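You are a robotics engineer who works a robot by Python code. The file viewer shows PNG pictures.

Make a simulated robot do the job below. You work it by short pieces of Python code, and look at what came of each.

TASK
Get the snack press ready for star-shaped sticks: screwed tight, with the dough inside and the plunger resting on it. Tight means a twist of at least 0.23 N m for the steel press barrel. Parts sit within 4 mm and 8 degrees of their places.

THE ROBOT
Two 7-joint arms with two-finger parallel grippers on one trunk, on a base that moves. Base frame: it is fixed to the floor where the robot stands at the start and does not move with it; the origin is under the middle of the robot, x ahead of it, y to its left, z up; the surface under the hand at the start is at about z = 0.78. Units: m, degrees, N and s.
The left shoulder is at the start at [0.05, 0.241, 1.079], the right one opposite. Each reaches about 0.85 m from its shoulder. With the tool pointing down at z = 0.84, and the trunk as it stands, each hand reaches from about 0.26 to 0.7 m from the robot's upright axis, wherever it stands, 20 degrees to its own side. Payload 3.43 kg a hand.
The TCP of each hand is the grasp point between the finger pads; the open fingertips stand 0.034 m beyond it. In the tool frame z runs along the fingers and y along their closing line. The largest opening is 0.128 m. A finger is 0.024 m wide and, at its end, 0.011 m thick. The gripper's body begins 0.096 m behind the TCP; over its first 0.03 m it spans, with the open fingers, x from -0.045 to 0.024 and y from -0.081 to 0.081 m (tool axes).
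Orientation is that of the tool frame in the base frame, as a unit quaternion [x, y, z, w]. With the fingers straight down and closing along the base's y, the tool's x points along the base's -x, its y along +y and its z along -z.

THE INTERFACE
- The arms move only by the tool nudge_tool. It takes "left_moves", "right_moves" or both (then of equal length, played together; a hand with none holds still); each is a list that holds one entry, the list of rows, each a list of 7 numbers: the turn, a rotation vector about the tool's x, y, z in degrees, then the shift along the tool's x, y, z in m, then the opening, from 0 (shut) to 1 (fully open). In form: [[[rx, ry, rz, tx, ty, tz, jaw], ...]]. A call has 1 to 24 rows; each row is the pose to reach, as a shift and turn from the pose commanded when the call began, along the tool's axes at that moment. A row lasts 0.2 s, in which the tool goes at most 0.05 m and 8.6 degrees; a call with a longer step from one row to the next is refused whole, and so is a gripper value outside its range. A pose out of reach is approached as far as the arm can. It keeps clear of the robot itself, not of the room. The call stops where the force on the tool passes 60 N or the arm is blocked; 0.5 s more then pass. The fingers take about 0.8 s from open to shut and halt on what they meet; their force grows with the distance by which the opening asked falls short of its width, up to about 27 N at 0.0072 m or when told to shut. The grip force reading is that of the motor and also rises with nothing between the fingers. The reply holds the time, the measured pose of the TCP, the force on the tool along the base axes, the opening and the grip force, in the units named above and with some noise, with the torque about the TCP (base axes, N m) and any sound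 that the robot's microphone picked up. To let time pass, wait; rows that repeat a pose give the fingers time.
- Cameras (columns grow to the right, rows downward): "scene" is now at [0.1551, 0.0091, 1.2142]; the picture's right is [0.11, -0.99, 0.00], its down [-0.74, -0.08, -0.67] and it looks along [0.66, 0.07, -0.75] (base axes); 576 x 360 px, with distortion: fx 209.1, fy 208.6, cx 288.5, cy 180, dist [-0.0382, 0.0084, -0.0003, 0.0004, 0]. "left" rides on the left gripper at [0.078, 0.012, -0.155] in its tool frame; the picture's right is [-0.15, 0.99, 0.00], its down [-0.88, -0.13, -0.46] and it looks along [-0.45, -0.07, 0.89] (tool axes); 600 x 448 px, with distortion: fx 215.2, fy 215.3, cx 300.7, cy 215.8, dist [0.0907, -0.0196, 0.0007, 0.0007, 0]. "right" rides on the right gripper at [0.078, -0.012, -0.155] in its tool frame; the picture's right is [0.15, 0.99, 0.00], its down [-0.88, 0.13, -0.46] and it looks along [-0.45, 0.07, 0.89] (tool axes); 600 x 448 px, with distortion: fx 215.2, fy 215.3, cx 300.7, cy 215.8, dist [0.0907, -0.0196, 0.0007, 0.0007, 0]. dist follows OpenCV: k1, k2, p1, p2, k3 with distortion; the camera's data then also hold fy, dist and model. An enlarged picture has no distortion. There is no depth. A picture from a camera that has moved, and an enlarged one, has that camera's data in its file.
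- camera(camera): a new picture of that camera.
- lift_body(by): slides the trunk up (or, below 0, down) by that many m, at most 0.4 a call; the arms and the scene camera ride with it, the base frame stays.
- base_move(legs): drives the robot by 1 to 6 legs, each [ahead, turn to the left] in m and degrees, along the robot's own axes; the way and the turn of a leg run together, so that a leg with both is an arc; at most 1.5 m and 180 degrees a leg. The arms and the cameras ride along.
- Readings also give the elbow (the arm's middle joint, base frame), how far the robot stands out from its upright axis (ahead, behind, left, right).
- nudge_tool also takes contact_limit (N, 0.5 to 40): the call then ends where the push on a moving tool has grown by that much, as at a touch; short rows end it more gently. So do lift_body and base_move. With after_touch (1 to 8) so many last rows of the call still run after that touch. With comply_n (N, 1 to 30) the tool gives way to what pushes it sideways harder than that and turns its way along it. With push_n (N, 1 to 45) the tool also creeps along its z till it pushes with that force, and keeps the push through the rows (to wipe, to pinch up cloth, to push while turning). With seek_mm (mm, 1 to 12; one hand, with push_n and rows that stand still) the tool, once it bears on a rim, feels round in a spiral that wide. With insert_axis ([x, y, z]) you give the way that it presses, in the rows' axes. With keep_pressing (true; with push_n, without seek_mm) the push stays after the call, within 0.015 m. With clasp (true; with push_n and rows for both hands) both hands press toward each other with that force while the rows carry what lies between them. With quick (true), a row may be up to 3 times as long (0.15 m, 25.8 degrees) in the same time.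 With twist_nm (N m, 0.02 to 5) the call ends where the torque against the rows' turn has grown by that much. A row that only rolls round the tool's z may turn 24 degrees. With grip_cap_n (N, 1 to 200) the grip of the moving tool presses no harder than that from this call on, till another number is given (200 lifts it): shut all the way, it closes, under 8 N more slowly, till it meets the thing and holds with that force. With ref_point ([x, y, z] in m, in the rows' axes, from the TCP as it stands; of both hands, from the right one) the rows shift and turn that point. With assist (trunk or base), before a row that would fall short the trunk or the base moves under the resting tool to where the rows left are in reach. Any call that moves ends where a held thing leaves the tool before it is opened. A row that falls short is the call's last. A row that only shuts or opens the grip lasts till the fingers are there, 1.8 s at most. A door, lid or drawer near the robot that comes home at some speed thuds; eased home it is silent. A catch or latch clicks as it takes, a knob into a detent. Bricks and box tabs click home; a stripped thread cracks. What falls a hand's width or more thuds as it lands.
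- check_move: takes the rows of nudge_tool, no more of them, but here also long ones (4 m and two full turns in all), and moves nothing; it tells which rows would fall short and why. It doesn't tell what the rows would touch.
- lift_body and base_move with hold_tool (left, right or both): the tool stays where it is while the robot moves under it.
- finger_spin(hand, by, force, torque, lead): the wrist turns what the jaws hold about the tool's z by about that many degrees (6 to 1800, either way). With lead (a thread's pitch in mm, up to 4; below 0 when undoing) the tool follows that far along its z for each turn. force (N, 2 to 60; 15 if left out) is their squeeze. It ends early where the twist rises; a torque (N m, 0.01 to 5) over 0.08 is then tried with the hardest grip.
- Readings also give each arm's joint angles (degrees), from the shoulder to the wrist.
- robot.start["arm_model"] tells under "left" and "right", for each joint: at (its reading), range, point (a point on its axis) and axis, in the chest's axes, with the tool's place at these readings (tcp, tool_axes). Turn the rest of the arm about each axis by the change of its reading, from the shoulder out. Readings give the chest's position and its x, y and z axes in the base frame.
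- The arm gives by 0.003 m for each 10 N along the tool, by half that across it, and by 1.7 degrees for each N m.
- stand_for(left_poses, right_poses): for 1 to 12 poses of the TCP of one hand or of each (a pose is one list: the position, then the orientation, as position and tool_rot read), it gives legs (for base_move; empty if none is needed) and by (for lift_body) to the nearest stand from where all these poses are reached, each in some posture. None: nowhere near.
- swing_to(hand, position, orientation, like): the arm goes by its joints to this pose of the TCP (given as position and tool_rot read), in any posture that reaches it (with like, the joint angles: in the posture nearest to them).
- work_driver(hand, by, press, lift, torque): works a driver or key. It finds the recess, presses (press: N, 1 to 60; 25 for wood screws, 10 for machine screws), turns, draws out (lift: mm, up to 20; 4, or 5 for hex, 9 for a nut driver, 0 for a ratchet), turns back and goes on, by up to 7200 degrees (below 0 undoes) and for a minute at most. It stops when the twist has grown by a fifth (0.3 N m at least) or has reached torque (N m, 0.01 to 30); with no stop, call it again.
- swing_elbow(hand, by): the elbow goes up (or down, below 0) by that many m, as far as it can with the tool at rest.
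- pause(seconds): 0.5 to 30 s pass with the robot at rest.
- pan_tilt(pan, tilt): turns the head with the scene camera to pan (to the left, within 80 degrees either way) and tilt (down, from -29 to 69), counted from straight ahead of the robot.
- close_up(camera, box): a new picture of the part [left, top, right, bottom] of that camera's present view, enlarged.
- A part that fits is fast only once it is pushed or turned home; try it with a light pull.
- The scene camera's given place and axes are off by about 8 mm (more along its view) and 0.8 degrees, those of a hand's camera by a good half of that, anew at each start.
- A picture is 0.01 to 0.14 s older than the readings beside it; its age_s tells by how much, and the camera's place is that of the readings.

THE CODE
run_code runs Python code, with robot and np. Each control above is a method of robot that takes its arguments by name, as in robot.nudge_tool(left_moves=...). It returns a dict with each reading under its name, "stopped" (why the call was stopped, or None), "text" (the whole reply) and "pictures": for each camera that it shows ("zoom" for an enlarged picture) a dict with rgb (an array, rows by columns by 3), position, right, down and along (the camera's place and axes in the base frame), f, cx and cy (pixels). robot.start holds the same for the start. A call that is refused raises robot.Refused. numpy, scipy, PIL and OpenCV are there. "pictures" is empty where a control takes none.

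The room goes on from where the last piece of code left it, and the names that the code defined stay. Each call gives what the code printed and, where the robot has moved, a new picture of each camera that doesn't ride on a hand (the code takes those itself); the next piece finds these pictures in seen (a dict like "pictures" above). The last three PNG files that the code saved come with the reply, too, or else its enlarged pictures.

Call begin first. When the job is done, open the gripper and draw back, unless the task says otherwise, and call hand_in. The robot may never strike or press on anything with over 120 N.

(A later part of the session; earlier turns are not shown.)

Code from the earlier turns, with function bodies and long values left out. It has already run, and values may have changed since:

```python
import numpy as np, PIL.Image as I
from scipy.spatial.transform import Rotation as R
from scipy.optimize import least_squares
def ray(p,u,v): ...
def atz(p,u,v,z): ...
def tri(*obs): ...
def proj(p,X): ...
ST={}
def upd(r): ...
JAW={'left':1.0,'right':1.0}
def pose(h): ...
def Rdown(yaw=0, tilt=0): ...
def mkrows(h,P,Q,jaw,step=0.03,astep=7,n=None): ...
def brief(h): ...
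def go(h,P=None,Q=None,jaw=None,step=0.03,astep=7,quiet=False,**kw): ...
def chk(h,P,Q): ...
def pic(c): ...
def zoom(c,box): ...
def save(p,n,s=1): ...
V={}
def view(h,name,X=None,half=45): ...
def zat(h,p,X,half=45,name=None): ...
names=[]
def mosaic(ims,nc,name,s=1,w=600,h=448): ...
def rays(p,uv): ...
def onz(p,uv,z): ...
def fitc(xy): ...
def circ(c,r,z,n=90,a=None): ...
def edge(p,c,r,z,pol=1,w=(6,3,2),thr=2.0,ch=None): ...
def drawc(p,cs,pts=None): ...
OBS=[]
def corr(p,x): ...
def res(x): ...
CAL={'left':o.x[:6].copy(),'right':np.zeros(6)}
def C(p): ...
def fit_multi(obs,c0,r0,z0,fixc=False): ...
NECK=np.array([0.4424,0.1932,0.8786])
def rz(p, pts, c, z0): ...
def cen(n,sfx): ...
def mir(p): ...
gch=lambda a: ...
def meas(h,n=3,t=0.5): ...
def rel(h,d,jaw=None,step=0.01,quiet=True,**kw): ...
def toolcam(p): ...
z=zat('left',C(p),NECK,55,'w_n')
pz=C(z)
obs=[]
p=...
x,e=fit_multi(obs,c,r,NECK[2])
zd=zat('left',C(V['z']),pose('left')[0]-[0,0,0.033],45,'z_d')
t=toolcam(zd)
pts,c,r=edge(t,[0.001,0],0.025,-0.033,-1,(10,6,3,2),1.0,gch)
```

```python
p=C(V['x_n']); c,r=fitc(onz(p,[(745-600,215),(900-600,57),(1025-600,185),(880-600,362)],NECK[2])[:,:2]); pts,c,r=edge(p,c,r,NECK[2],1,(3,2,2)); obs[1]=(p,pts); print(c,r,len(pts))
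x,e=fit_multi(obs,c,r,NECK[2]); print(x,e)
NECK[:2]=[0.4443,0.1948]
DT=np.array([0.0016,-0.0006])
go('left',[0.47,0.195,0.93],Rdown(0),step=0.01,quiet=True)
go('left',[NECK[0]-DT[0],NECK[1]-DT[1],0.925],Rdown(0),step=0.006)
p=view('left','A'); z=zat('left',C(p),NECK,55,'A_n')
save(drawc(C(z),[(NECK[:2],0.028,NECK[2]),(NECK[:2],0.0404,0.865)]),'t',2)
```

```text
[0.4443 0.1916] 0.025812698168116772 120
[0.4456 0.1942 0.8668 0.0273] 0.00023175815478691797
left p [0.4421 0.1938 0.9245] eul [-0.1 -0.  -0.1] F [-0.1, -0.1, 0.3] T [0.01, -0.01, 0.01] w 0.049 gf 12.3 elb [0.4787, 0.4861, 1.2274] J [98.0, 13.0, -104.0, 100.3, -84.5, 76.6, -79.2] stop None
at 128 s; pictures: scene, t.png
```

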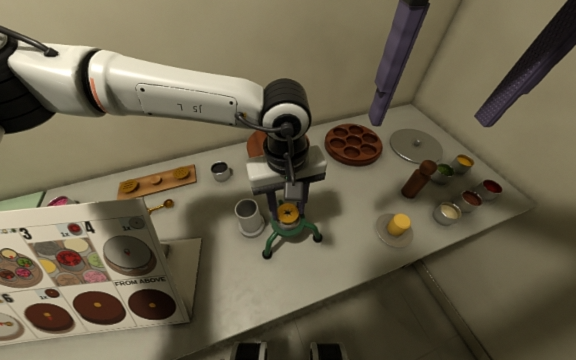

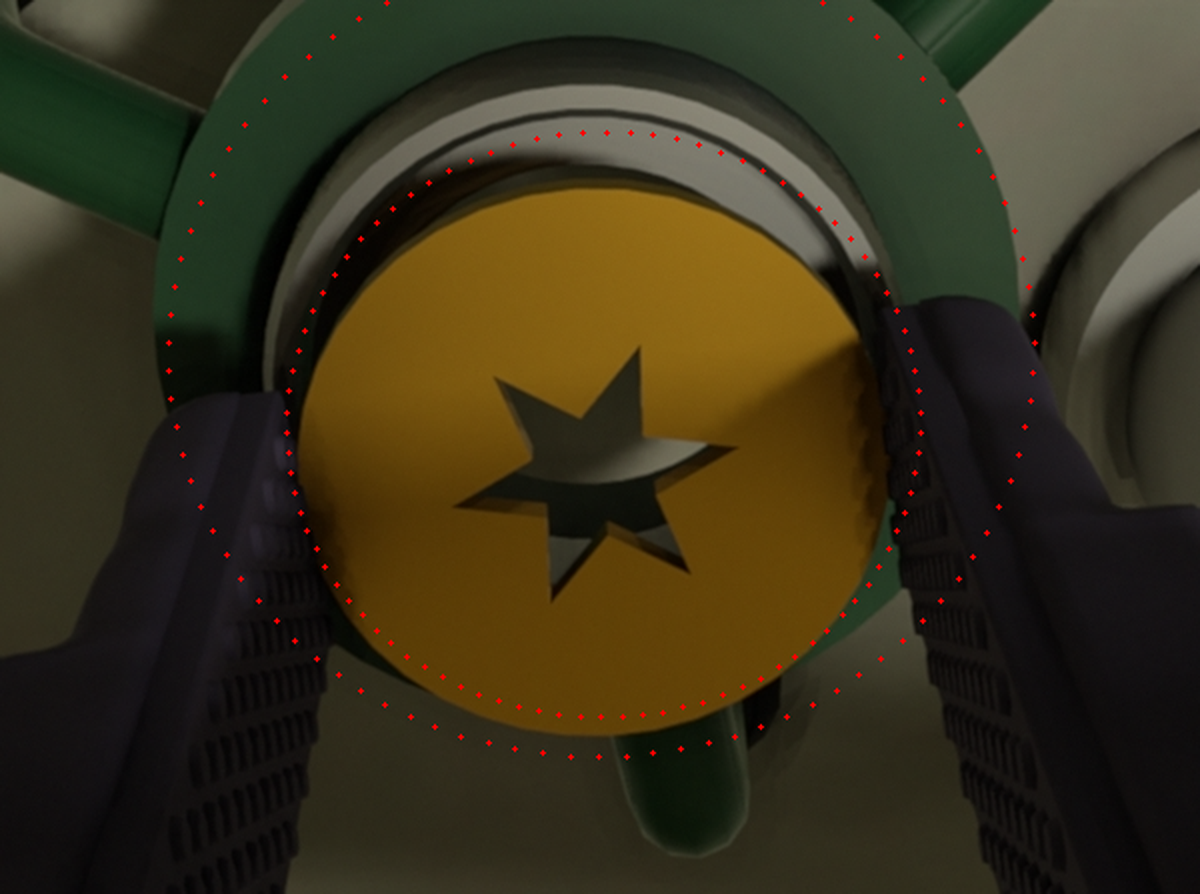

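```python
rel('left',[0.0,0.0,-0.004],step=0.002)
r=rel('left',[0,0,-0.022],step=0.001,contact_limit=2.5)
print(meas('left',2))
p=view('left','B'); z=zat('left',C(p),pose('left')[0]-[0,0,0.036],55,'B_n')
save(z,'t',2)
```

```text
left p [0.4437 0.1946 0.9091] eul [ 0.6 -0.1 -0.3] F [0.7, -0.7, 0.4] T [-0.02, 0.02, 0.01] w 0.049 gf 12.0 elb [0.4775, 0.4852, 1.2182] J [96.4, 12.8, -105.2, 100.0, -86.3, 75.2, -78.5] stop stopped in row 15 (left hand): the force on the tool changed by as much as was asked; the commanded pose now lies on the row's line, as far along as the tool got
time: 132.4
left_position: [0.4437, 0.1946, 0.9091]
left_tool_rot: [-0.005, 1.0, -0.003, 0.001]
left_wrist_force: [0.7, -0.7, 0.4]
left_torque: [-0.02, 0.02, 0.01]
left_grip_width: 0.049
left_grip_force: 12.0
left_joint angles: [96.4, 12.8, -105.2, 100.0, -86.3, 75.2, -78.5]
left_elbow: [0.4775, 0.4852, 1.2182]
right_position: [0.3806, 0.0235, 1.1909]
right_tool_rot: [0.132, 0.991, 0.0, 0.0]
right_wrist_force: [0.0, -0.2, -0.4]
right_torque: [-0.01, 0.01, 0.0]
right_grip_width: 0.128
right_grip_force: 0.0
right_joint angles: [137.9, 40.4, -105.9, 102.8, 128.3, -98.5, 60.2]
right_elbow: [0.1603, -0.1735, 1.3733]
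left joints allow a turn about the tool's z of: [90.0, -250.0]
trunk travel left (down, up): [-0.361, 0.04]
robot x, y, heading: [0.0584, 0.2947, -15.2]
stands out: [0.444, 0.28, 0.347, 0.495]
chest position: [0.0588, 0.2957, 1.1888]
chest axes: [[0.9656, -0.2599, 0.0], [0.2599, 0.9656, 0.0], [0.0, 0.0, 1.0]]
head pan, tilt: [0.1, 52.0]
stopped in row 15 (left hand): the force on the tool changed by as much as was asked; the commanded pose now lies on the row's line, as far along as the tool got
(array([0.4436, 0.1946, 0.9091]), array([0.25, 0.02, 0.12]), array([0., 0., 0.]))
at 134 s; pictures: scene, t.png
```

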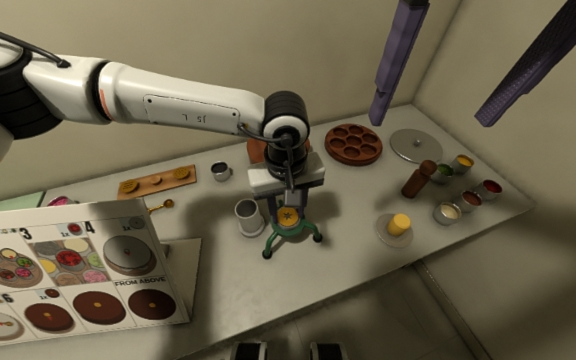

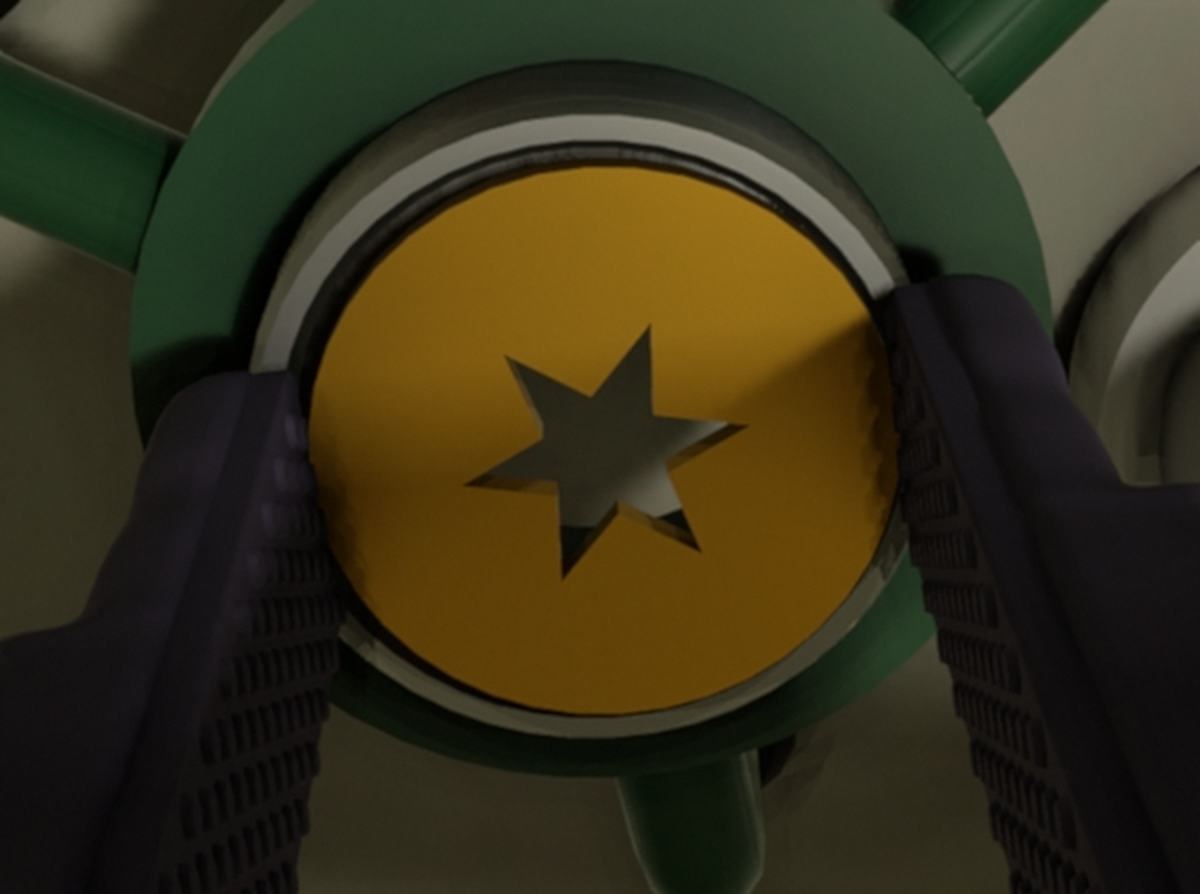

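```python
def relfit(z,dz=0.004,zd=-0.032,seedc=None):
    t=toolcam(z)
    pd,cd,rd=edge(t,[0.0018,-0.0006],0.0247,zd,-1,(4,3,2),1.0,gch)
    gray=lambda a:a[...,2]
    if seedc is None: seedc=cd
    pn,cn,rn=edge(t,seedc,0.0283,zd-dz,-1,(5,3,2),2.0,gray)
    print('disc',cd,rd,len(pd),'neck outer',cn,rn,len(pn),'move',(cn-cd)*1000)
    return drawc(t,[],np.vstack([pd,pn])),cn-cd
t=toolcam(V['B_n'])
c,r=fitc(onz(t,np.array([(590,114),(400,175),(265,350),(780,160),(890,270),(590,738),(430,703),(800,674)])/2,-0.036)[:,:2]); print(c,r)
c2,r2=fitc(onz(t,np.array([(590,142),(400,207),(290,360),(780,192),(868,285),(590,718),(430,683),(800,650)])/2,-0.036)[:,:2]); print(c2,r2)
im,d=relfit(V['B_n'],seedc=c); save(im,'t',2)
```

```text
[-0.0004 -0.0001] 0.02873373450250719
[-0.0002 -0.0001] 0.02663732952639638
disc [ 0.0009 -0.0002] 0.024963195487386073 32 neck outer [-0.0005 -0.0003] 0.02864065404465904 87 move [-1.431  -0.0841]
at 134 s; pictures: t.png
```

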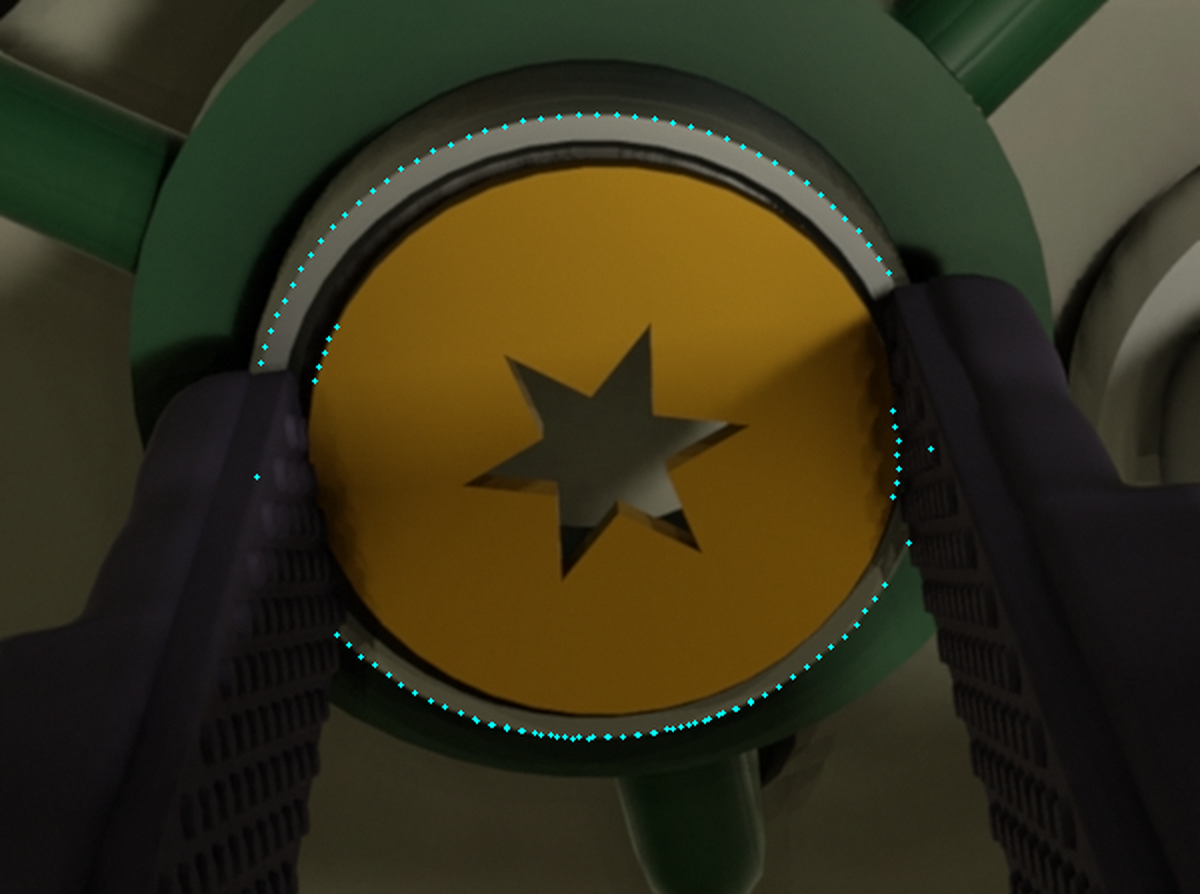

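```python
t=toolcam(V['B_n']); print(t['position'],toolcam(V['z_d'])['position'],t['along'],toolcam(V['z_d'])['along'])
for zd in(-0.031,-0.032,-0.033):
    c,r=fitc(onz(t,np.array([(612,166),(309,440),(600,714),(899,440)])/2,zd)[:,:2])
    pd,cd,rd=edge(t,c,r,zd,-1,(3,2,2),1.0,gch); print(zd,cd,rd,len(pd))
save(drawc(t,[],pd),'t',2)
```

```text
[-0.0799  0.0088  0.1471] [-0.0777  0.0081  0.1479] [ 0.4492 -0.0607 -0.8914] [ 0.4509 -0.0641 -0.8902]
-0.031 [-0.0017  0.0007] 0.024493506184705183 109
-0.032 [-0.0013  0.0007] 0.024631116426157347 109
-0.033 [-0.0009  0.0006] 0.024768039793377297 109
at 134 s; pictures: t.png
```

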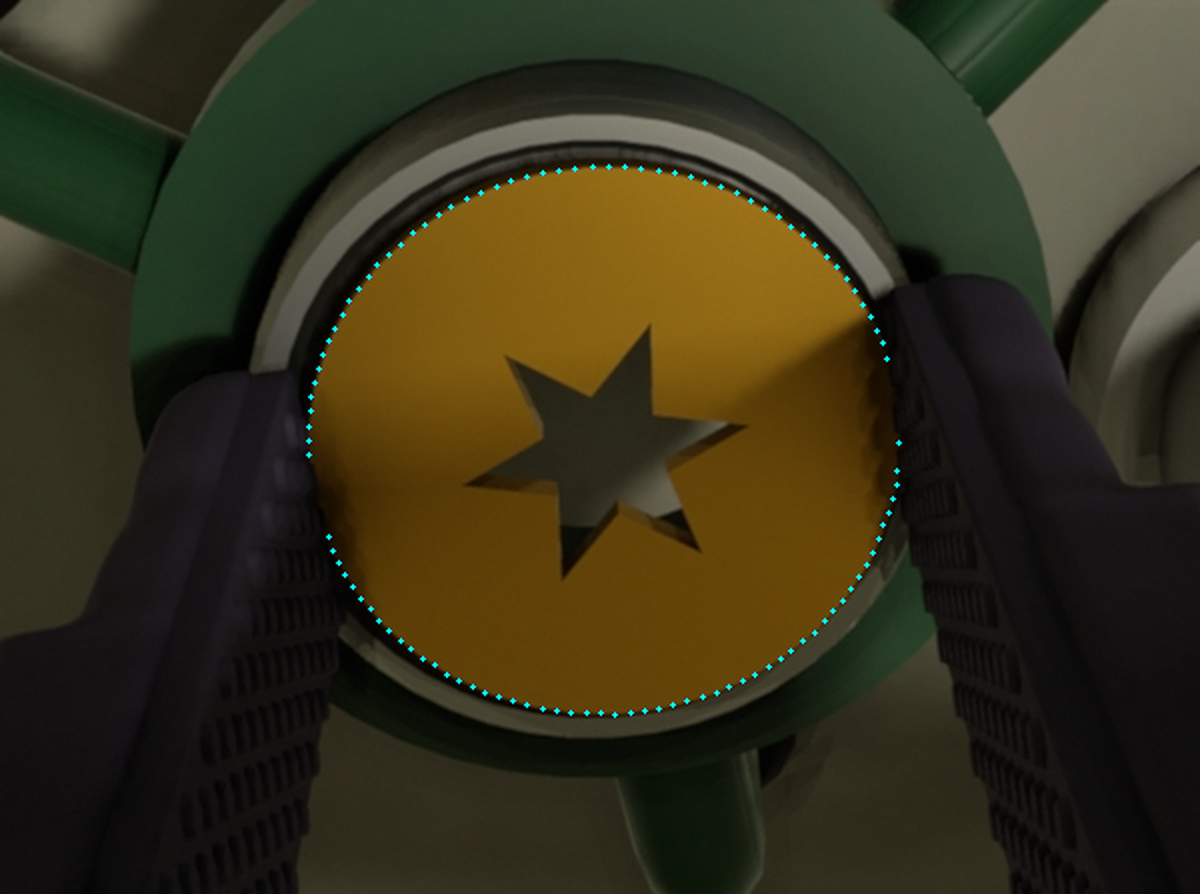

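```python
TC={}
def mean_toolcam(h):
    Ps=[];Rs=[]
    for k,p in V.items():
        if p.get('hand')==h and 'dist' in p:
            P,Q=p['tcp']; Ps.append(Q.inv().apply(np.array(p['position'])-P)); Rs.append((Q.inv()*R.from_matrix(np.c_[p['right'],p['down'],p['along']])).as_quat())
    Rm=R.from_quat(Rs); m=Rm.mean()
    print(len(Ps),np.mean(Ps,0),np.std(Ps,0),np.degrees((m.inv()*Rm).as_rotvec().std(0)))
    TC[h]=(np.mean(Ps,0),m)
mean_toolcam('left')
def toolcam(p):
    h=p['hand']; q=dict(p); P,m=TC[h]; x=CAL[h]; F=R.from_quat([0,1,0,0])
    q['position']=F.apply(P+x[:3]); M=(F*R.from_rotvec(x[3:6])*m).as_matrix()
    q['right'],q['down'],q['along']=M[:,0],M[:,1],M[:,2]
    return q
def tzoom(h,X=(0,0,-0.036),half=55,name='tmp'):
    p=view(h,name); u,v=proj(toolcam(p),X)[0]; hv=half*448/600
    z=zoom(h,[u-half,v-hv,u+half,v+hv]); z['tcp']=p['tcp']; z['hand']=h; V[name+'_z']=z
    return z
def relfit(z,cn0,dz=0.004,zd=-0.032):
    t=toolcam(z)
    pd,cd,rd=edge(t,CD,0.02465,zd,-1,(5,3,2),1.0,gch)
    pn,cn,rn=edge(t,cn0,0.0286,zd-dz,-1,(7,4,3,2),2.0,lambda a:a[...,2])
    print('disc',cd,rd,len(pd),'neck outer',cn,rn,len(pn),'move',(cn-cd)*1000)
    return drawc(t,[],np.vstack([pd,pn])),cn-cd
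t=toolcam(V['B_n']); CD,_=fitc(onz(t,pd,-0.032)[:,:2]); print(CD,fitc(onz(toolcam(V['z_d']),pts,-0.032)[:,:2]))
rel('left',[0.0004,-0.0005,0.002]); rel('left',[0.0004,-0.0005,0])
r=rel('left',[0,0,-0.002],step=0.001)
print(meas('left',2))
z=tzoom('left',name='C'); im,d=relfit(z,CD); save(im,'t',2)
```

```text
26 [ 0.0772  0.0112 -0.1556] [0.0007 0.0009 0.0007] [0.0883 0.0796 0.0904]
[ 0.0001 -0.0003] (array([-0.0032, -0.0017]), np.float64(0.021379076213156628))
(array([0.4432, 0.1931, 0.9079]), array([ 0.08, -0.22, -0.56]), array([0.    , 0.0001, 0.    ]))
disc [ 0.0001 -0.0003] 0.024674786152770575 108 neck outer [-0.0004 -0.    ] 0.02861206473750165 90 move [-0.496   0.2701]
at 137 s; pictures: scene, t.png
```

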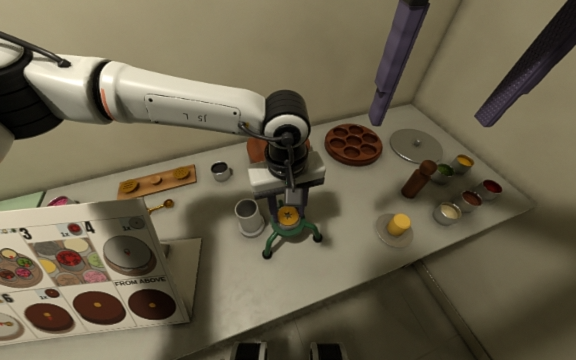

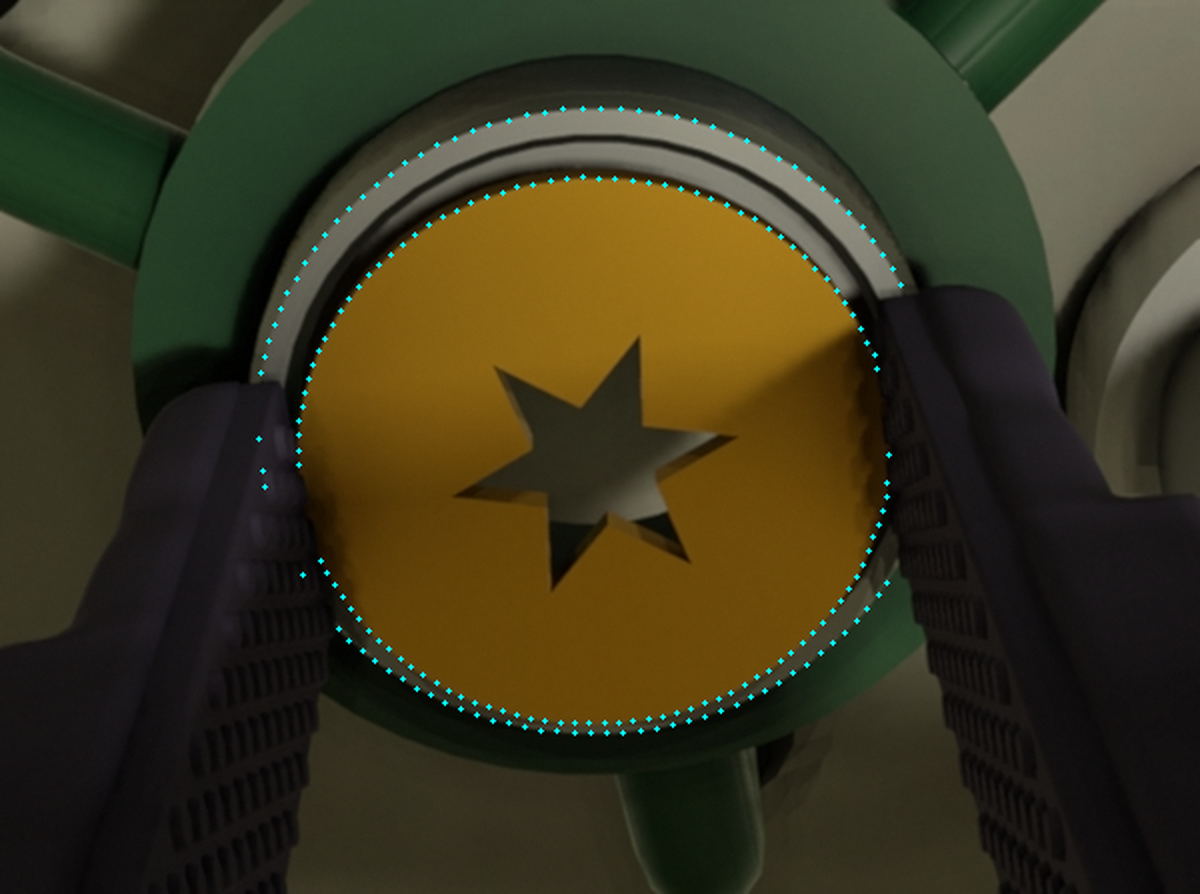

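```python
rel('left',[-0.0002,0.0001,-0.0007]); print(meas('left',2))
z=tzoom('left',name='C'); im,d=relfit(z,CD)
r=go('left',jaw=0.058/0.128); print([l for l in r['text'].split('\n') if 'sound' in l or 'heard' in l])
z1=tzoom('left',name='D')
rel('left',[0,0,0.03],step=0.005)
go('left',jaw=0.8)
p=view('left','E'); z2=zat('left',C(p),NECK,50,'E_n')
zs=zoom('scene',[265,195,315,240])
mosaic([im,z1,z2,zs],2,'m',1.3)
```

```text
(array([0.4419, 0.1936, 0.9084]), array([ 0.44 , -0.24 ,  0.575]), array([0., 0., 0.]))
disc [ 0.0002 -0.0003] 0.02471032050919164 109 neck outer [ 0.0009 -0.0004] 0.0287269329477728 87 move [ 0.7493 -0.0866]
left p [0.4417 0.1937 0.9083] eul [ 0.5 -0.1 -0.2] F [1.5, 1.0, -0.2] T [0.0, 0.0, -0.01] w 0.0579 gf 0.2 elb [0.4793, 0.4852, 1.2172] J [96.3, 12.6, -105.2, 99.8, -86.3, 75.3, -78.6] stop None
[]
left p [0.4435 0.1942 0.9372] eul [ 0.5 -0.1 -0.2] F [-0.4, 0.1, 0.9] T [-0.04, 0.01, -0.01] w 0.1027 gf 0.0 elb [0.4752, 0.4879, 1.2337] J [98.9, 13.2, -102.6, 100.4, -83.3, 78.0, -79.0] stop None
at 143 s; pictures: scene, m.png
```

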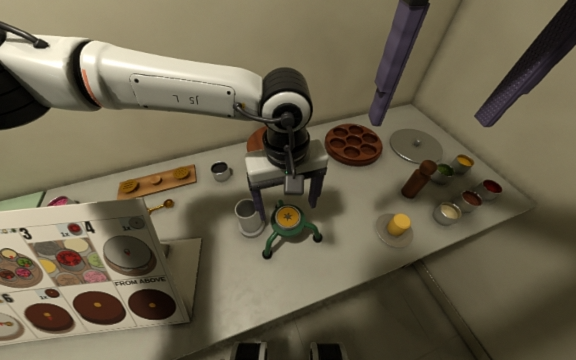

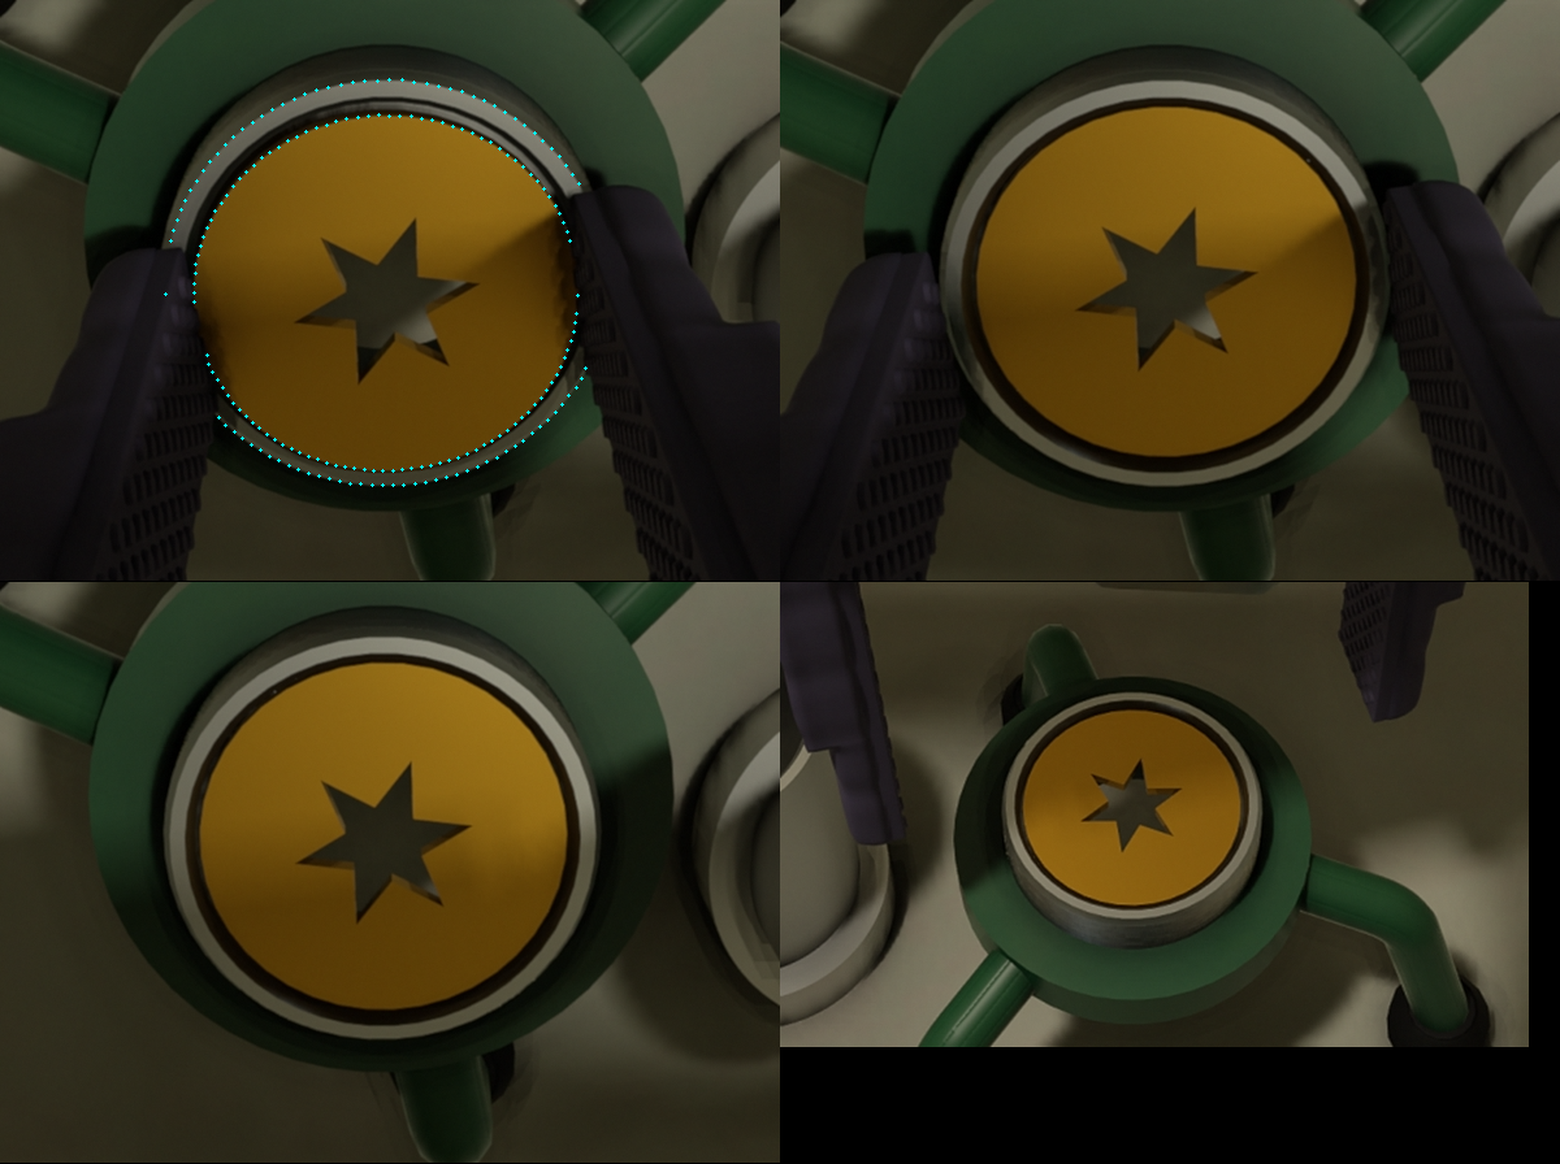

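```python
# bundle with per-view pose noise
items=[(p,s,pts,p is None) for p,s,pts in OBS]
views=names+['w','x','y','z']
D=[]
for i,(p,s,pts) in enumerate(OBS): D.append((i%6,p,'n1' if s=='_n' else 'b1',pts[::4]))
for i,n in enumerate('wxyz'): D.append((6+i,V[n+'_n'],'n2',obs[i][1][::4]))
tB=toolcam(V['C_z']); pnB,_,_=edge(tB,[0.0009,-0.0004],0.0287,-0.036,-1,(3,2,2),2.0,lambda a:a[...,2])
FING=[('i_b',(258,197),(0.0115,0.064)),('i_b',(253,316),(-0.0115,0.064)),('k_b',(334,281),(0.0115,0.064)),('k_b',(333,408),(-0.0115,0.064)),('g_b',(265,10),(0.0115,-0.064)),('g_b',(301,130),(-0.0115,-0.064))]
def res2(x):
    CAL['left']=x[:6]; out=[]
    G={'n1':[x[6],x[7],x[8],x[9]],'b1':x[10:14],'n2':[x[14],x[15],x[8],x[9]]}; zt=x[16]
    nu=x[17:].reshape(-1,6)
    for i,p,k,pts in D:
        g=G[k]; xy=onz(corr(p,x[:6]+nu[i]),pts,g[2])[:,:2]
        out.append((np.linalg.norm(xy-np.array(g[:2]),axis=1)-g[3])/0.00008/np.sqrt(len(pts)/6))
    out.append((nu[:,:3]/0.0005).ravel()); out.append((nu[:,3:]/np.radians(0.08)).ravel())
    for n,uv,(fx,fy) in FING:
        X=onz(toolcam(V[n]),[uv],-zt)[0]; out.append([(X[0]+fx)/0.0007,(X[1]-fy)/0.0005])
    c,r=fitc(onz(toolcam(V['C_z']),pnB[::3],-zt)[:,:2]); out.append([(r*0.02664/0.02873-x[9])/0.00007,(x[8]+zt-0.9085)/0.0007,(zt-0.034)/0.001])
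    out.append(x[:3]/0.004); out.append(x[3:6]/0.008)
    return np.concatenate(out)
CAL0=CAL['left'].copy()
x0=np.r_[CAL0,0.4424,0.1932,0.874,0.0266,0.485,0.2815,0.88,0.0245,0.4445,0.1945,0.035,np.zeros(60)]
o=least_squares(res2,x0,x_scale=0.001,diff_step=None,max_nfev=20); res2(o.x); CAL['left']=o.x[:6].copy()
print(o.x[:3],np.degrees(o.x[3:6]),o.x[6:10],o.x[10:14],o.x[14:17],o.cost)
print(np.sqrt(np.diag(np.linalg.inv(o.jac.T@o.jac)))[:17])
ZT=o.x[16]; NECK=np.array([o.x[14],o.x[15],o.x[8]]); RN=o.x[9]; BAR=o.x[10:13]+np.r_[o.x[14:16]-o.x[6:8],0]; RBI=o.x[13]
print(NECK,BAR)
print('disc in tool',fitc(onz(toolcam(V['B_n']),pd,-ZT+0.004)[:,:2]))
c=fitc(onz(C(V['j_b']),OBS[10][2],BAR[2])[:,:2])[0];p=C(V['j_b'])
print('bar outer',rz(p,[(149,272),(320,87),(443,218),(270,404)],c,0.88))
print('collar top outer',rz(p,[(29,240),(190,75),(150,383),(70,135)],c,0.80))
```

```text
[ 0.0028 -0.0031  0.0056] [-0.33    0.2113 -0.1444] [0.4422 0.1936 0.8753 0.0265] [0.4855 0.284  0.8813 0.0246] [0.4432 0.1944 0.0331] 26.85599389257772
[0.0004 0.0004 0.0009 0.0012 0.0014 0.0031 0.0003 0.0003 0.0009 0.0001 0.0004 0.0004 0.0009 0.0001 0.0004 0.0004 0.0008]
[0.4432 0.1944 0.8753] [0.4866 0.2848 0.8813]
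disc in tool (array([-0.0016, -0.0001]), np.float64(0.024609171450117907))
bar outer (array([0.0272, 0.8814]), np.float64(2.1320375525529095e-05))
collar top outer (array([0.0346, 0.8004]), np.float64(0.0001767954964967608))
at 143 s; pictures: none, as the robot has not moved
```

```python
go('left',[0.45,0.21,0.97],Rdown(20),jaw=0.62,quiet=True)
go('left',[BAR[0],BAR[1],0.95],Rdown(64))
def bar_top(name,half=60):
    p=view('left',name); z=zat('left',C(p),BAR,half,name+'_b'); q=C(z)
    pts,c,r=edge(q,BAR[:2],RBI,BAR[2],1,(12,6,3,2)); t=toolcam(z)
    zt_=BAR[2]-pose('left')[0][2]
    c1,r1=fitc(onz(t,pts,zt_)[:,:2])
    # depth from the known radius
    zt2=t['position'][2]-(t['position'][2]-zt_)*RBI/r1
    c2,r2=fitc(onz(t,pts,zt2)[:,:2])
    print(name,'world',c,round(r,5),len(pts),'tool',c1,round(zt_,4),'by radius',c2,round(zt2,4))
    return drawc(q,[],pts),c,c2
im1,c,ct=bar_top('F')
go('left',[c[0],c[1],0.925],Rdown(64),step=0.01)
im2,c,ct=bar_top('G',65)
mosaic([im1,im2],2,'m',1.3)
```

```text
left p [0.4843 0.2844 0.9481] eul [64.2  0.1  0.1] F [-0.2, 0.3, 1.2] T [-0.02, 0.06, -0.03] w 0.0797 gf 0.0 elb [0.4692, 0.5776, 1.2468] J [103.1, 29.8, -106.6, 107.9, -82.0, 77.0, -25.3] stop None
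F world [0.4853 0.284 ] 0.02456 120 tool [0.0014 0.0004] -0.0672 by radius [0.0014 0.0004] -0.0672
left p [0.4853 0.2862 0.9233] eul [63.9  0.2  0.1] F [0.2, -0.5, 0.5] T [-0.01, -0.03, -0.01] w 0.0797 gf 0.0 elb [0.4719, 0.5749, 1.2352] J [100.6, 29.5, -108.1, 107.4, -84.7, 75.1, -25.2] stop None
G world [0.4846 0.2845] 0.02449 120 tool [-0.0003  0.0013] -0.0421 by radius [0.0005 0.0013] -0.044
at 148 s; pictures: scene, m.png
```

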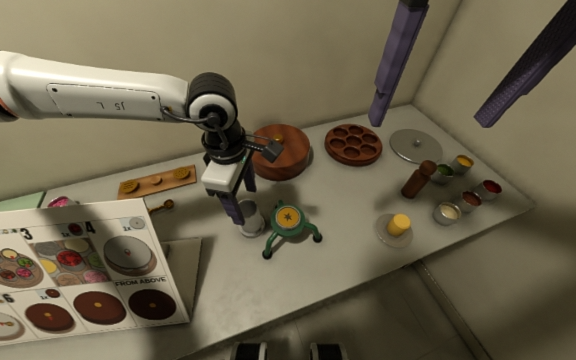

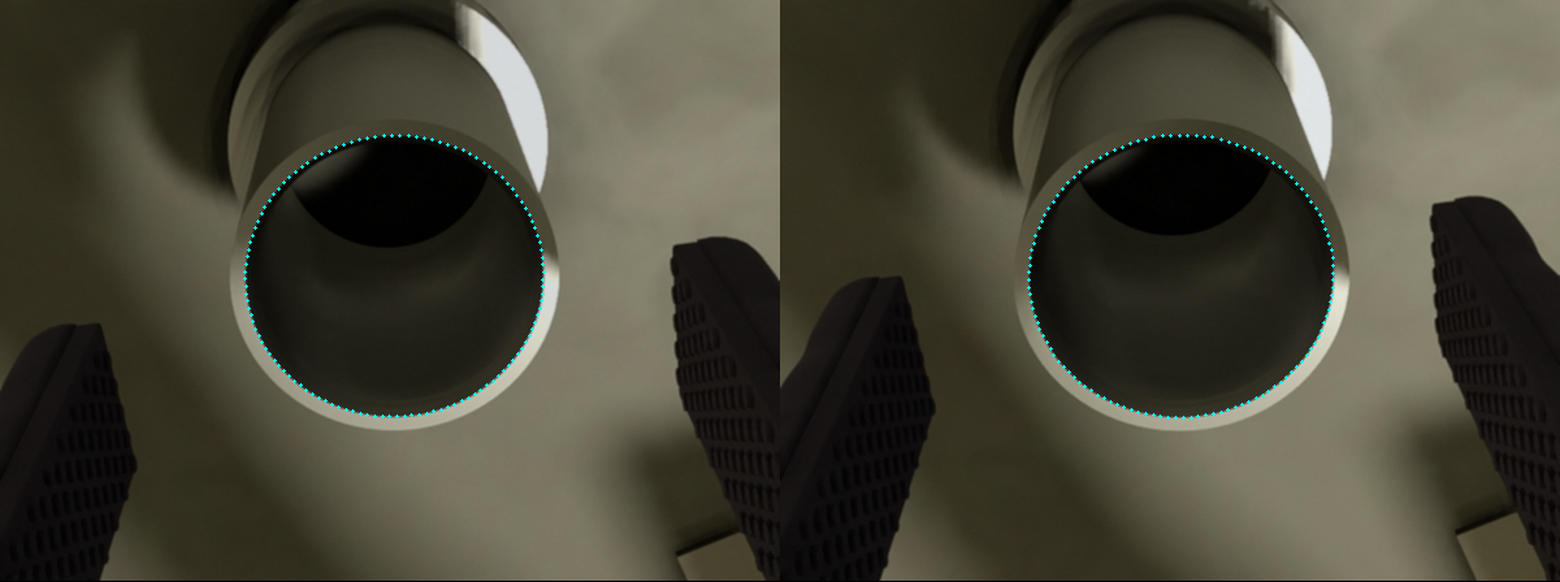

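```python
CMD={};NC={}
def sync(h): CMD[h]=pose(h); NC[h]=1
def blend(h):
    p,q=pose(h); P,Q=CMD[h]; NC[h]=min(NC[h]+1,8); g=1/NC[h]
    if np.linalg.norm(p-P)>0.004: print('  off by',p-P); 
    CMD[h]=(P+g*(p-P),Q*R.from_rotvec(g*(Q.inv()*q).as_rotvec()))
def mv(h,P=None,Q=None,jaw=None,step=0.02,astep=7,learn=True,show=False,**kw):
    if jaw is not None: JAW[h]=jaw
    p0,q0=CMD[h]
    P=p0 if P is None else np.array(P,float); Q=q0 if Q is None else Q
    while True:
        p0,q0=CMD[h]
        d=q0.inv().apply(P-p0); rv=(q0.inv()*Q).as_rotvec(degrees=True)
        n=max(1,int(np.ceil(max(np.linalg.norm(d)/step,np.linalg.norm(rv)/astep)-1e-6))); m=min(n,24)
        rows=[[*(rv*(i+1)/n).tolist(),*(d*(i+1)/n).tolist(),float(JAW[h])] for i in range(m)]
        r=upd(robot.nudge_tool(**{h+'_moves':[rows]},**kw))
        if r['stopped']:
            p,q=pose(h); D=P-p0; L=np.linalg.norm(D)
            f=np.clip((p-p0)@D/L**2,0,1) if L>1e-4 else 0
            CMD[h]=(p0+f*D,q0*R.from_rotvec(rv*f,degrees=True)); brief(h); break
        CMD[h]=(p0+q0.apply(d*m/n),q0*R.from_rotvec(rv*m/n,degrees=True))
        if m==n:
            if learn: blend(h)
            if show: brief(h)
            break
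    for l in r['text'].split('\n'):
        if any(w in l for w in('sound','heard','click','thud','crack','short')): print('  >>',l)
    return r
def dmv(h,d,**kw): return mv(h,CMD[h][0]+np.array(d),**kw)
sync('left'); sync('right')
B0=np.array([0.485,0.2843])
for z in(0.92,0.91,0.90,0.89,0.88,0.872):
    mv('left',[*B0,z],Rdown(64),step=0.006); print(CMD['left'][0],pose('left')[0],ST['left_wrist_force'])
im,c,ct=bar_top('H',80); save(im,'t',1.5)
```

```text
[0.4865 0.2838 0.9206] [0.488  0.2832 0.9213] [-0.6, -0.6, 0.5]
[0.4846 0.2839 0.9103] [0.4839 0.283  0.911 ] [0.3, 0.4, 0.1]
[0.4851 0.284  0.9004] [0.4856 0.283  0.9016] [-0.2, -0.6, -0.2]
[0.485  0.2843 0.8902] [0.4849 0.2845 0.8908] [-0.5, 0.4, -0.4]
[0.485  0.2843 0.8801] [0.485  0.2841 0.8806] [-0.2, 0.1, -1.0]
[0.4851 0.2841 0.8721] [0.4858 0.2832 0.873 ] [0.8, -0.2, 0.3]
H world [0.4864 0.2852] 0.02448 120 tool [0.0013 0.0005] 0.0081 by radius [0.0016 0.0005] 0.0076
at 153 s; pictures: scene, t.png
```

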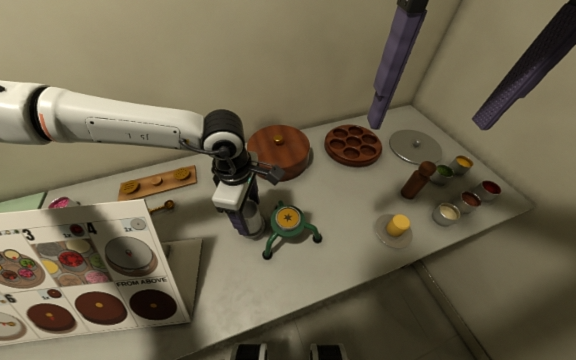

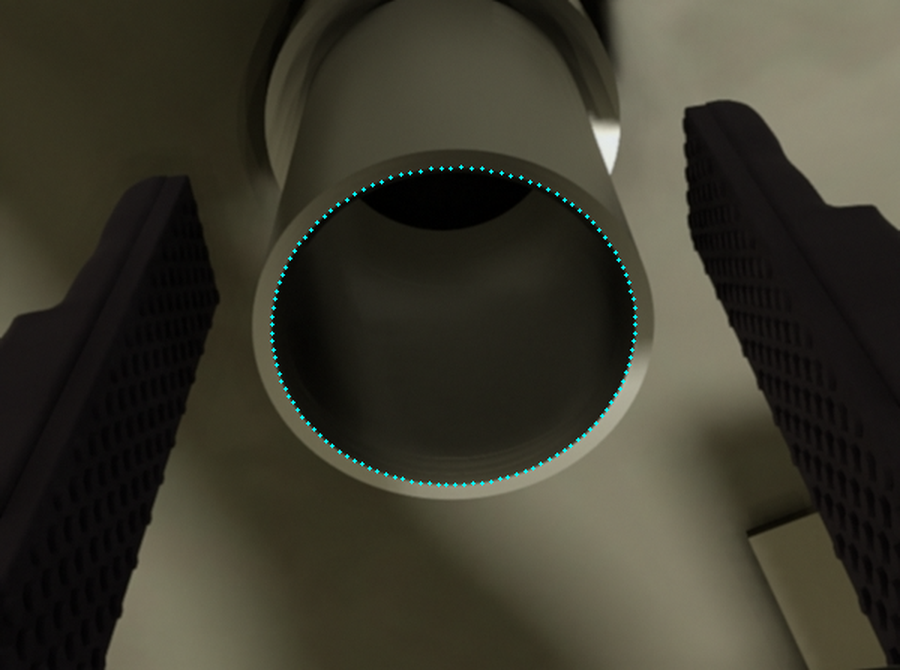

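```python
def t2b(h,d): return (CMD[h][1]*R.from_quat([0,1,0,0])).apply([d[0],d[1],0])
dmv('left',t2b('left',[0.0014,0.0004]))
im,c,ct=bar_top('H',80)
mv('left',jaw=0.0,grip_cap_n=200,learn=False); upd(robot.pause(seconds=0.8)); brief('left')
im,c,ct=bar_top('I',80)
dmv('left',[0,0,0.02],step=0.004); print(meas('left',2))
dmv('left',[0,0,0.115],step=0.015,show=True)
z=tzoom('left',(0,0,-0.03),110,'J'); save(z,'t',2)
save(zoom('scene',[195,110,335,260]),'s',2)
```

```text
H world [0.486  0.2856] 0.02443 120 tool [-0.0009  0.0002] 0.0085 by radius [-0.0004  0.0001] 0.0075
left p [0.4853 0.2867 0.8722] eul [64.   0.3  0. ] F [0.2, -0.6, -1.0] T [0.04, 0.09, 0.01] w 0.0544 gf 27.1 elb [0.4779, 0.5697, 1.2109] J [95.1, 28.1, -112.0, 105.8, -91.0, 69.9, -24.0] stop None
I world [0.4854 0.2841] 0.02445 120 tool [-0.0008 -0.    ] 0.0091 by radius [-0.0003 -0.0001] 0.0081
(array([0.4864, 0.2864, 0.8911]), array([ 0.15 ,  0.255, -5.66 ]), array([0., 0., 0.]))
left p [0.4846 0.2856 1.0071] eul [64.   0.3  0. ] F [-0.7, 0.1, -5.1] T [-0.02, 0.03, -0.01] w 0.0544 gf 27.3 elb [0.4626, 0.5819, 1.2778] J [108.0, 30.7, -102.1, 107.5, -75.9, 82.9, -26.7] stop None
at 162 s; pictures: scene, t.png, s.png
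```

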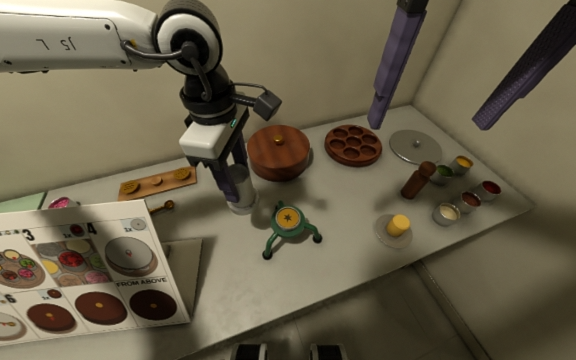

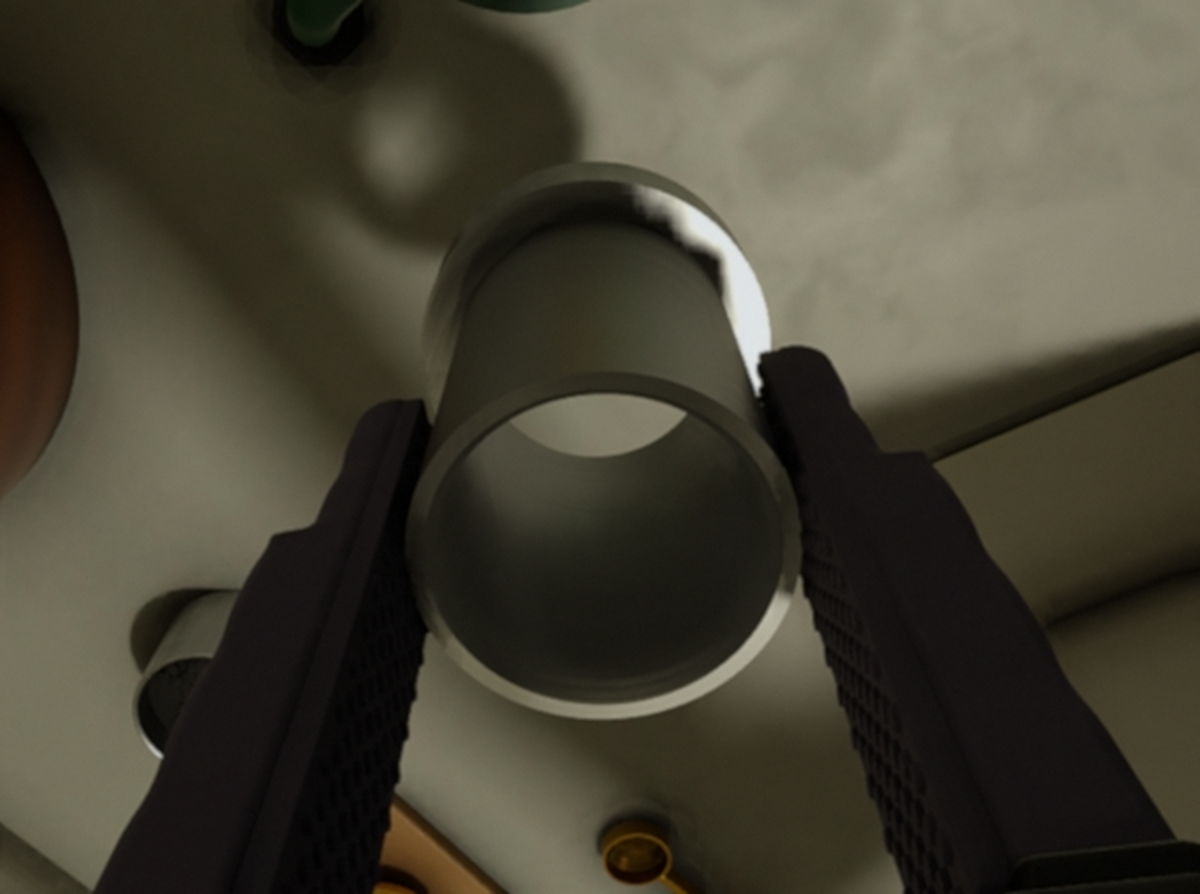

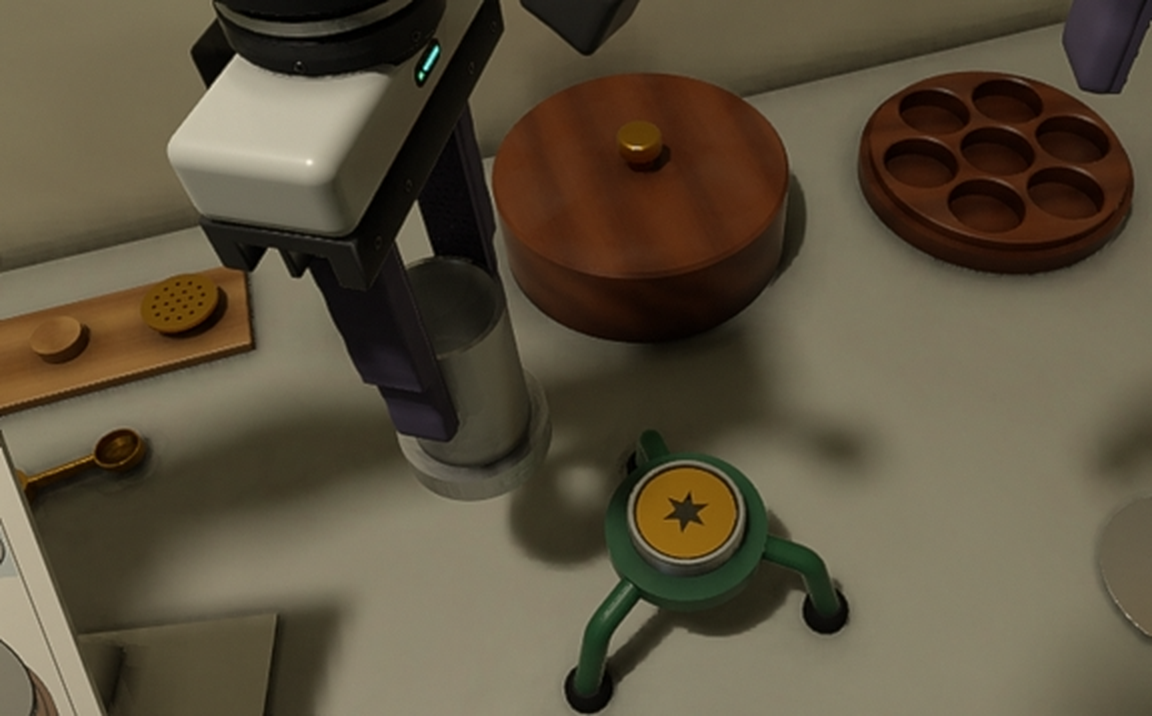

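```python
off=np.array([0.001,0.0008,0])
att=tri((C(V['i_n']),165,147),(C(V['j_n']),155,255),(C(V['f_n']),455,270),(C(V['g_n']),435,125))
knee=tri((C(V['i_n']),45,88),(C(V['j_n']),57,277),(C(V['f_n']),562,285),(C(V['g_n']),533,28))
print(att,knee)
ATT=att[0]+off; KNEE=knee[0]+off
print('foot',atz(C(V['i_n']),52,48,0.787)+off,atz(C(V['j_n']),55,240,0.787)+off)
az=np.degrees(np.arctan2(*(NECK-KNEE)[[1,0]])); print(az,np.linalg.norm((NECK-KNEE)[:2]),np.linalg.norm((NECK-ATT)[:2]))
u=np.array([np.cos(np.radians(az)),np.sin(np.radians(az)),0])
for t in(40,50):
    Q=Rdown(az,t); tip=KNEE+np.array([0,0,-0.005])+u*0.008; P=tip-Q.apply([0,0,0.034])
    print(t,P,P+Q.apply([0.078,0,-0.155]),chk('right',P,Q))
```

```text
(array([0.4235, 0.1562, 0.8543]), [0.0004, 0.001, 0.0008, 0.0008]) (array([0.4102, 0.132 , 0.838 ]), [0.0008, 0.0008, 0.0009, 0.001])
foot [0.4075 0.1244 0.787 ] [0.4063 0.1247 0.787 ]
62.57226570891957 0.06941167768331456 0.04183874624257482
40 [0.4048 0.1205 0.8591] [ 0.3314 -0.021   0.9277] every row is in reach
50 [0.4029 0.1168 0.8549] [ 0.3251 -0.0331  0.8948] every row is in reach
at 162 s; pictures: scene
```

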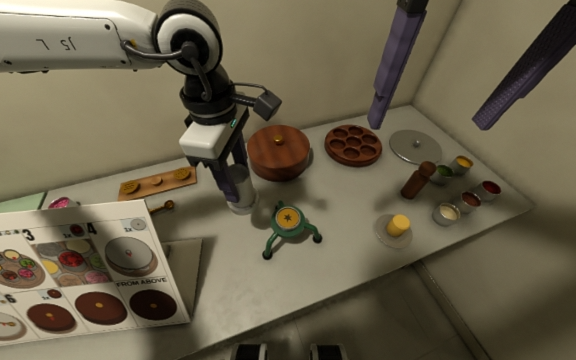

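```python
QL=Rdown(az,45); PL=np.r_[NECK[:2]-u[:2]*0.090,0.849]; PRE=PL-QL.apply([0,0,0.06])
print(PL,PRE)
mv('right',[0.375,0.05,1.02],Rdown(45,25),jaw=0.4,show=True)
mv('right',PRE+[0,0,0.03],QL,show=True)
mv('right',PRE,QL,step=0.01,show=True)
p=view('right','RA'); save(p,'t',2)
```

```text
[0.4017 0.1145 0.849 ] [0.3822 0.0769 0.8914]
right p [0.3732 0.0496 1.0189] eul [ 45.2 -25.   -0.1] F [1.0, 0.1, 0.9] T [-0.02, -0.01, 0.0] w 0.0508 gf 0.1 elb [0.1076, -0.2504, 1.2488] J [114.0, 64.8, -107.3, 134.9, 96.4, -61.6, 9.2] stop None
right p [0.382  0.0769 0.9216] eul [ 62.4 -44.9   0.3] F [-0.6, 0.0, -0.3] T [0.01, -0.01, -0.02] w 0.0508 gf 0.1 elb [0.0916, -0.2584, 1.1881] J [90.9, 69.6, -114.1, 127.3, 101.0, -30.6, -34.7] stop None
right p [0.3824 0.0779 0.891 ] eul [ 62.2 -44.6   0.3] F [-0.2, -0.6, 0.1] T [0.02, 0.01, 0.03] w 0.0508 gf 0.1 elb [0.1011, -0.2548, 1.183] J [83.3, 67.5, -113.4, 123.9, 97.5, -26.5, -36.6] stop None
at 167 s; pictures: scene, t.png
```

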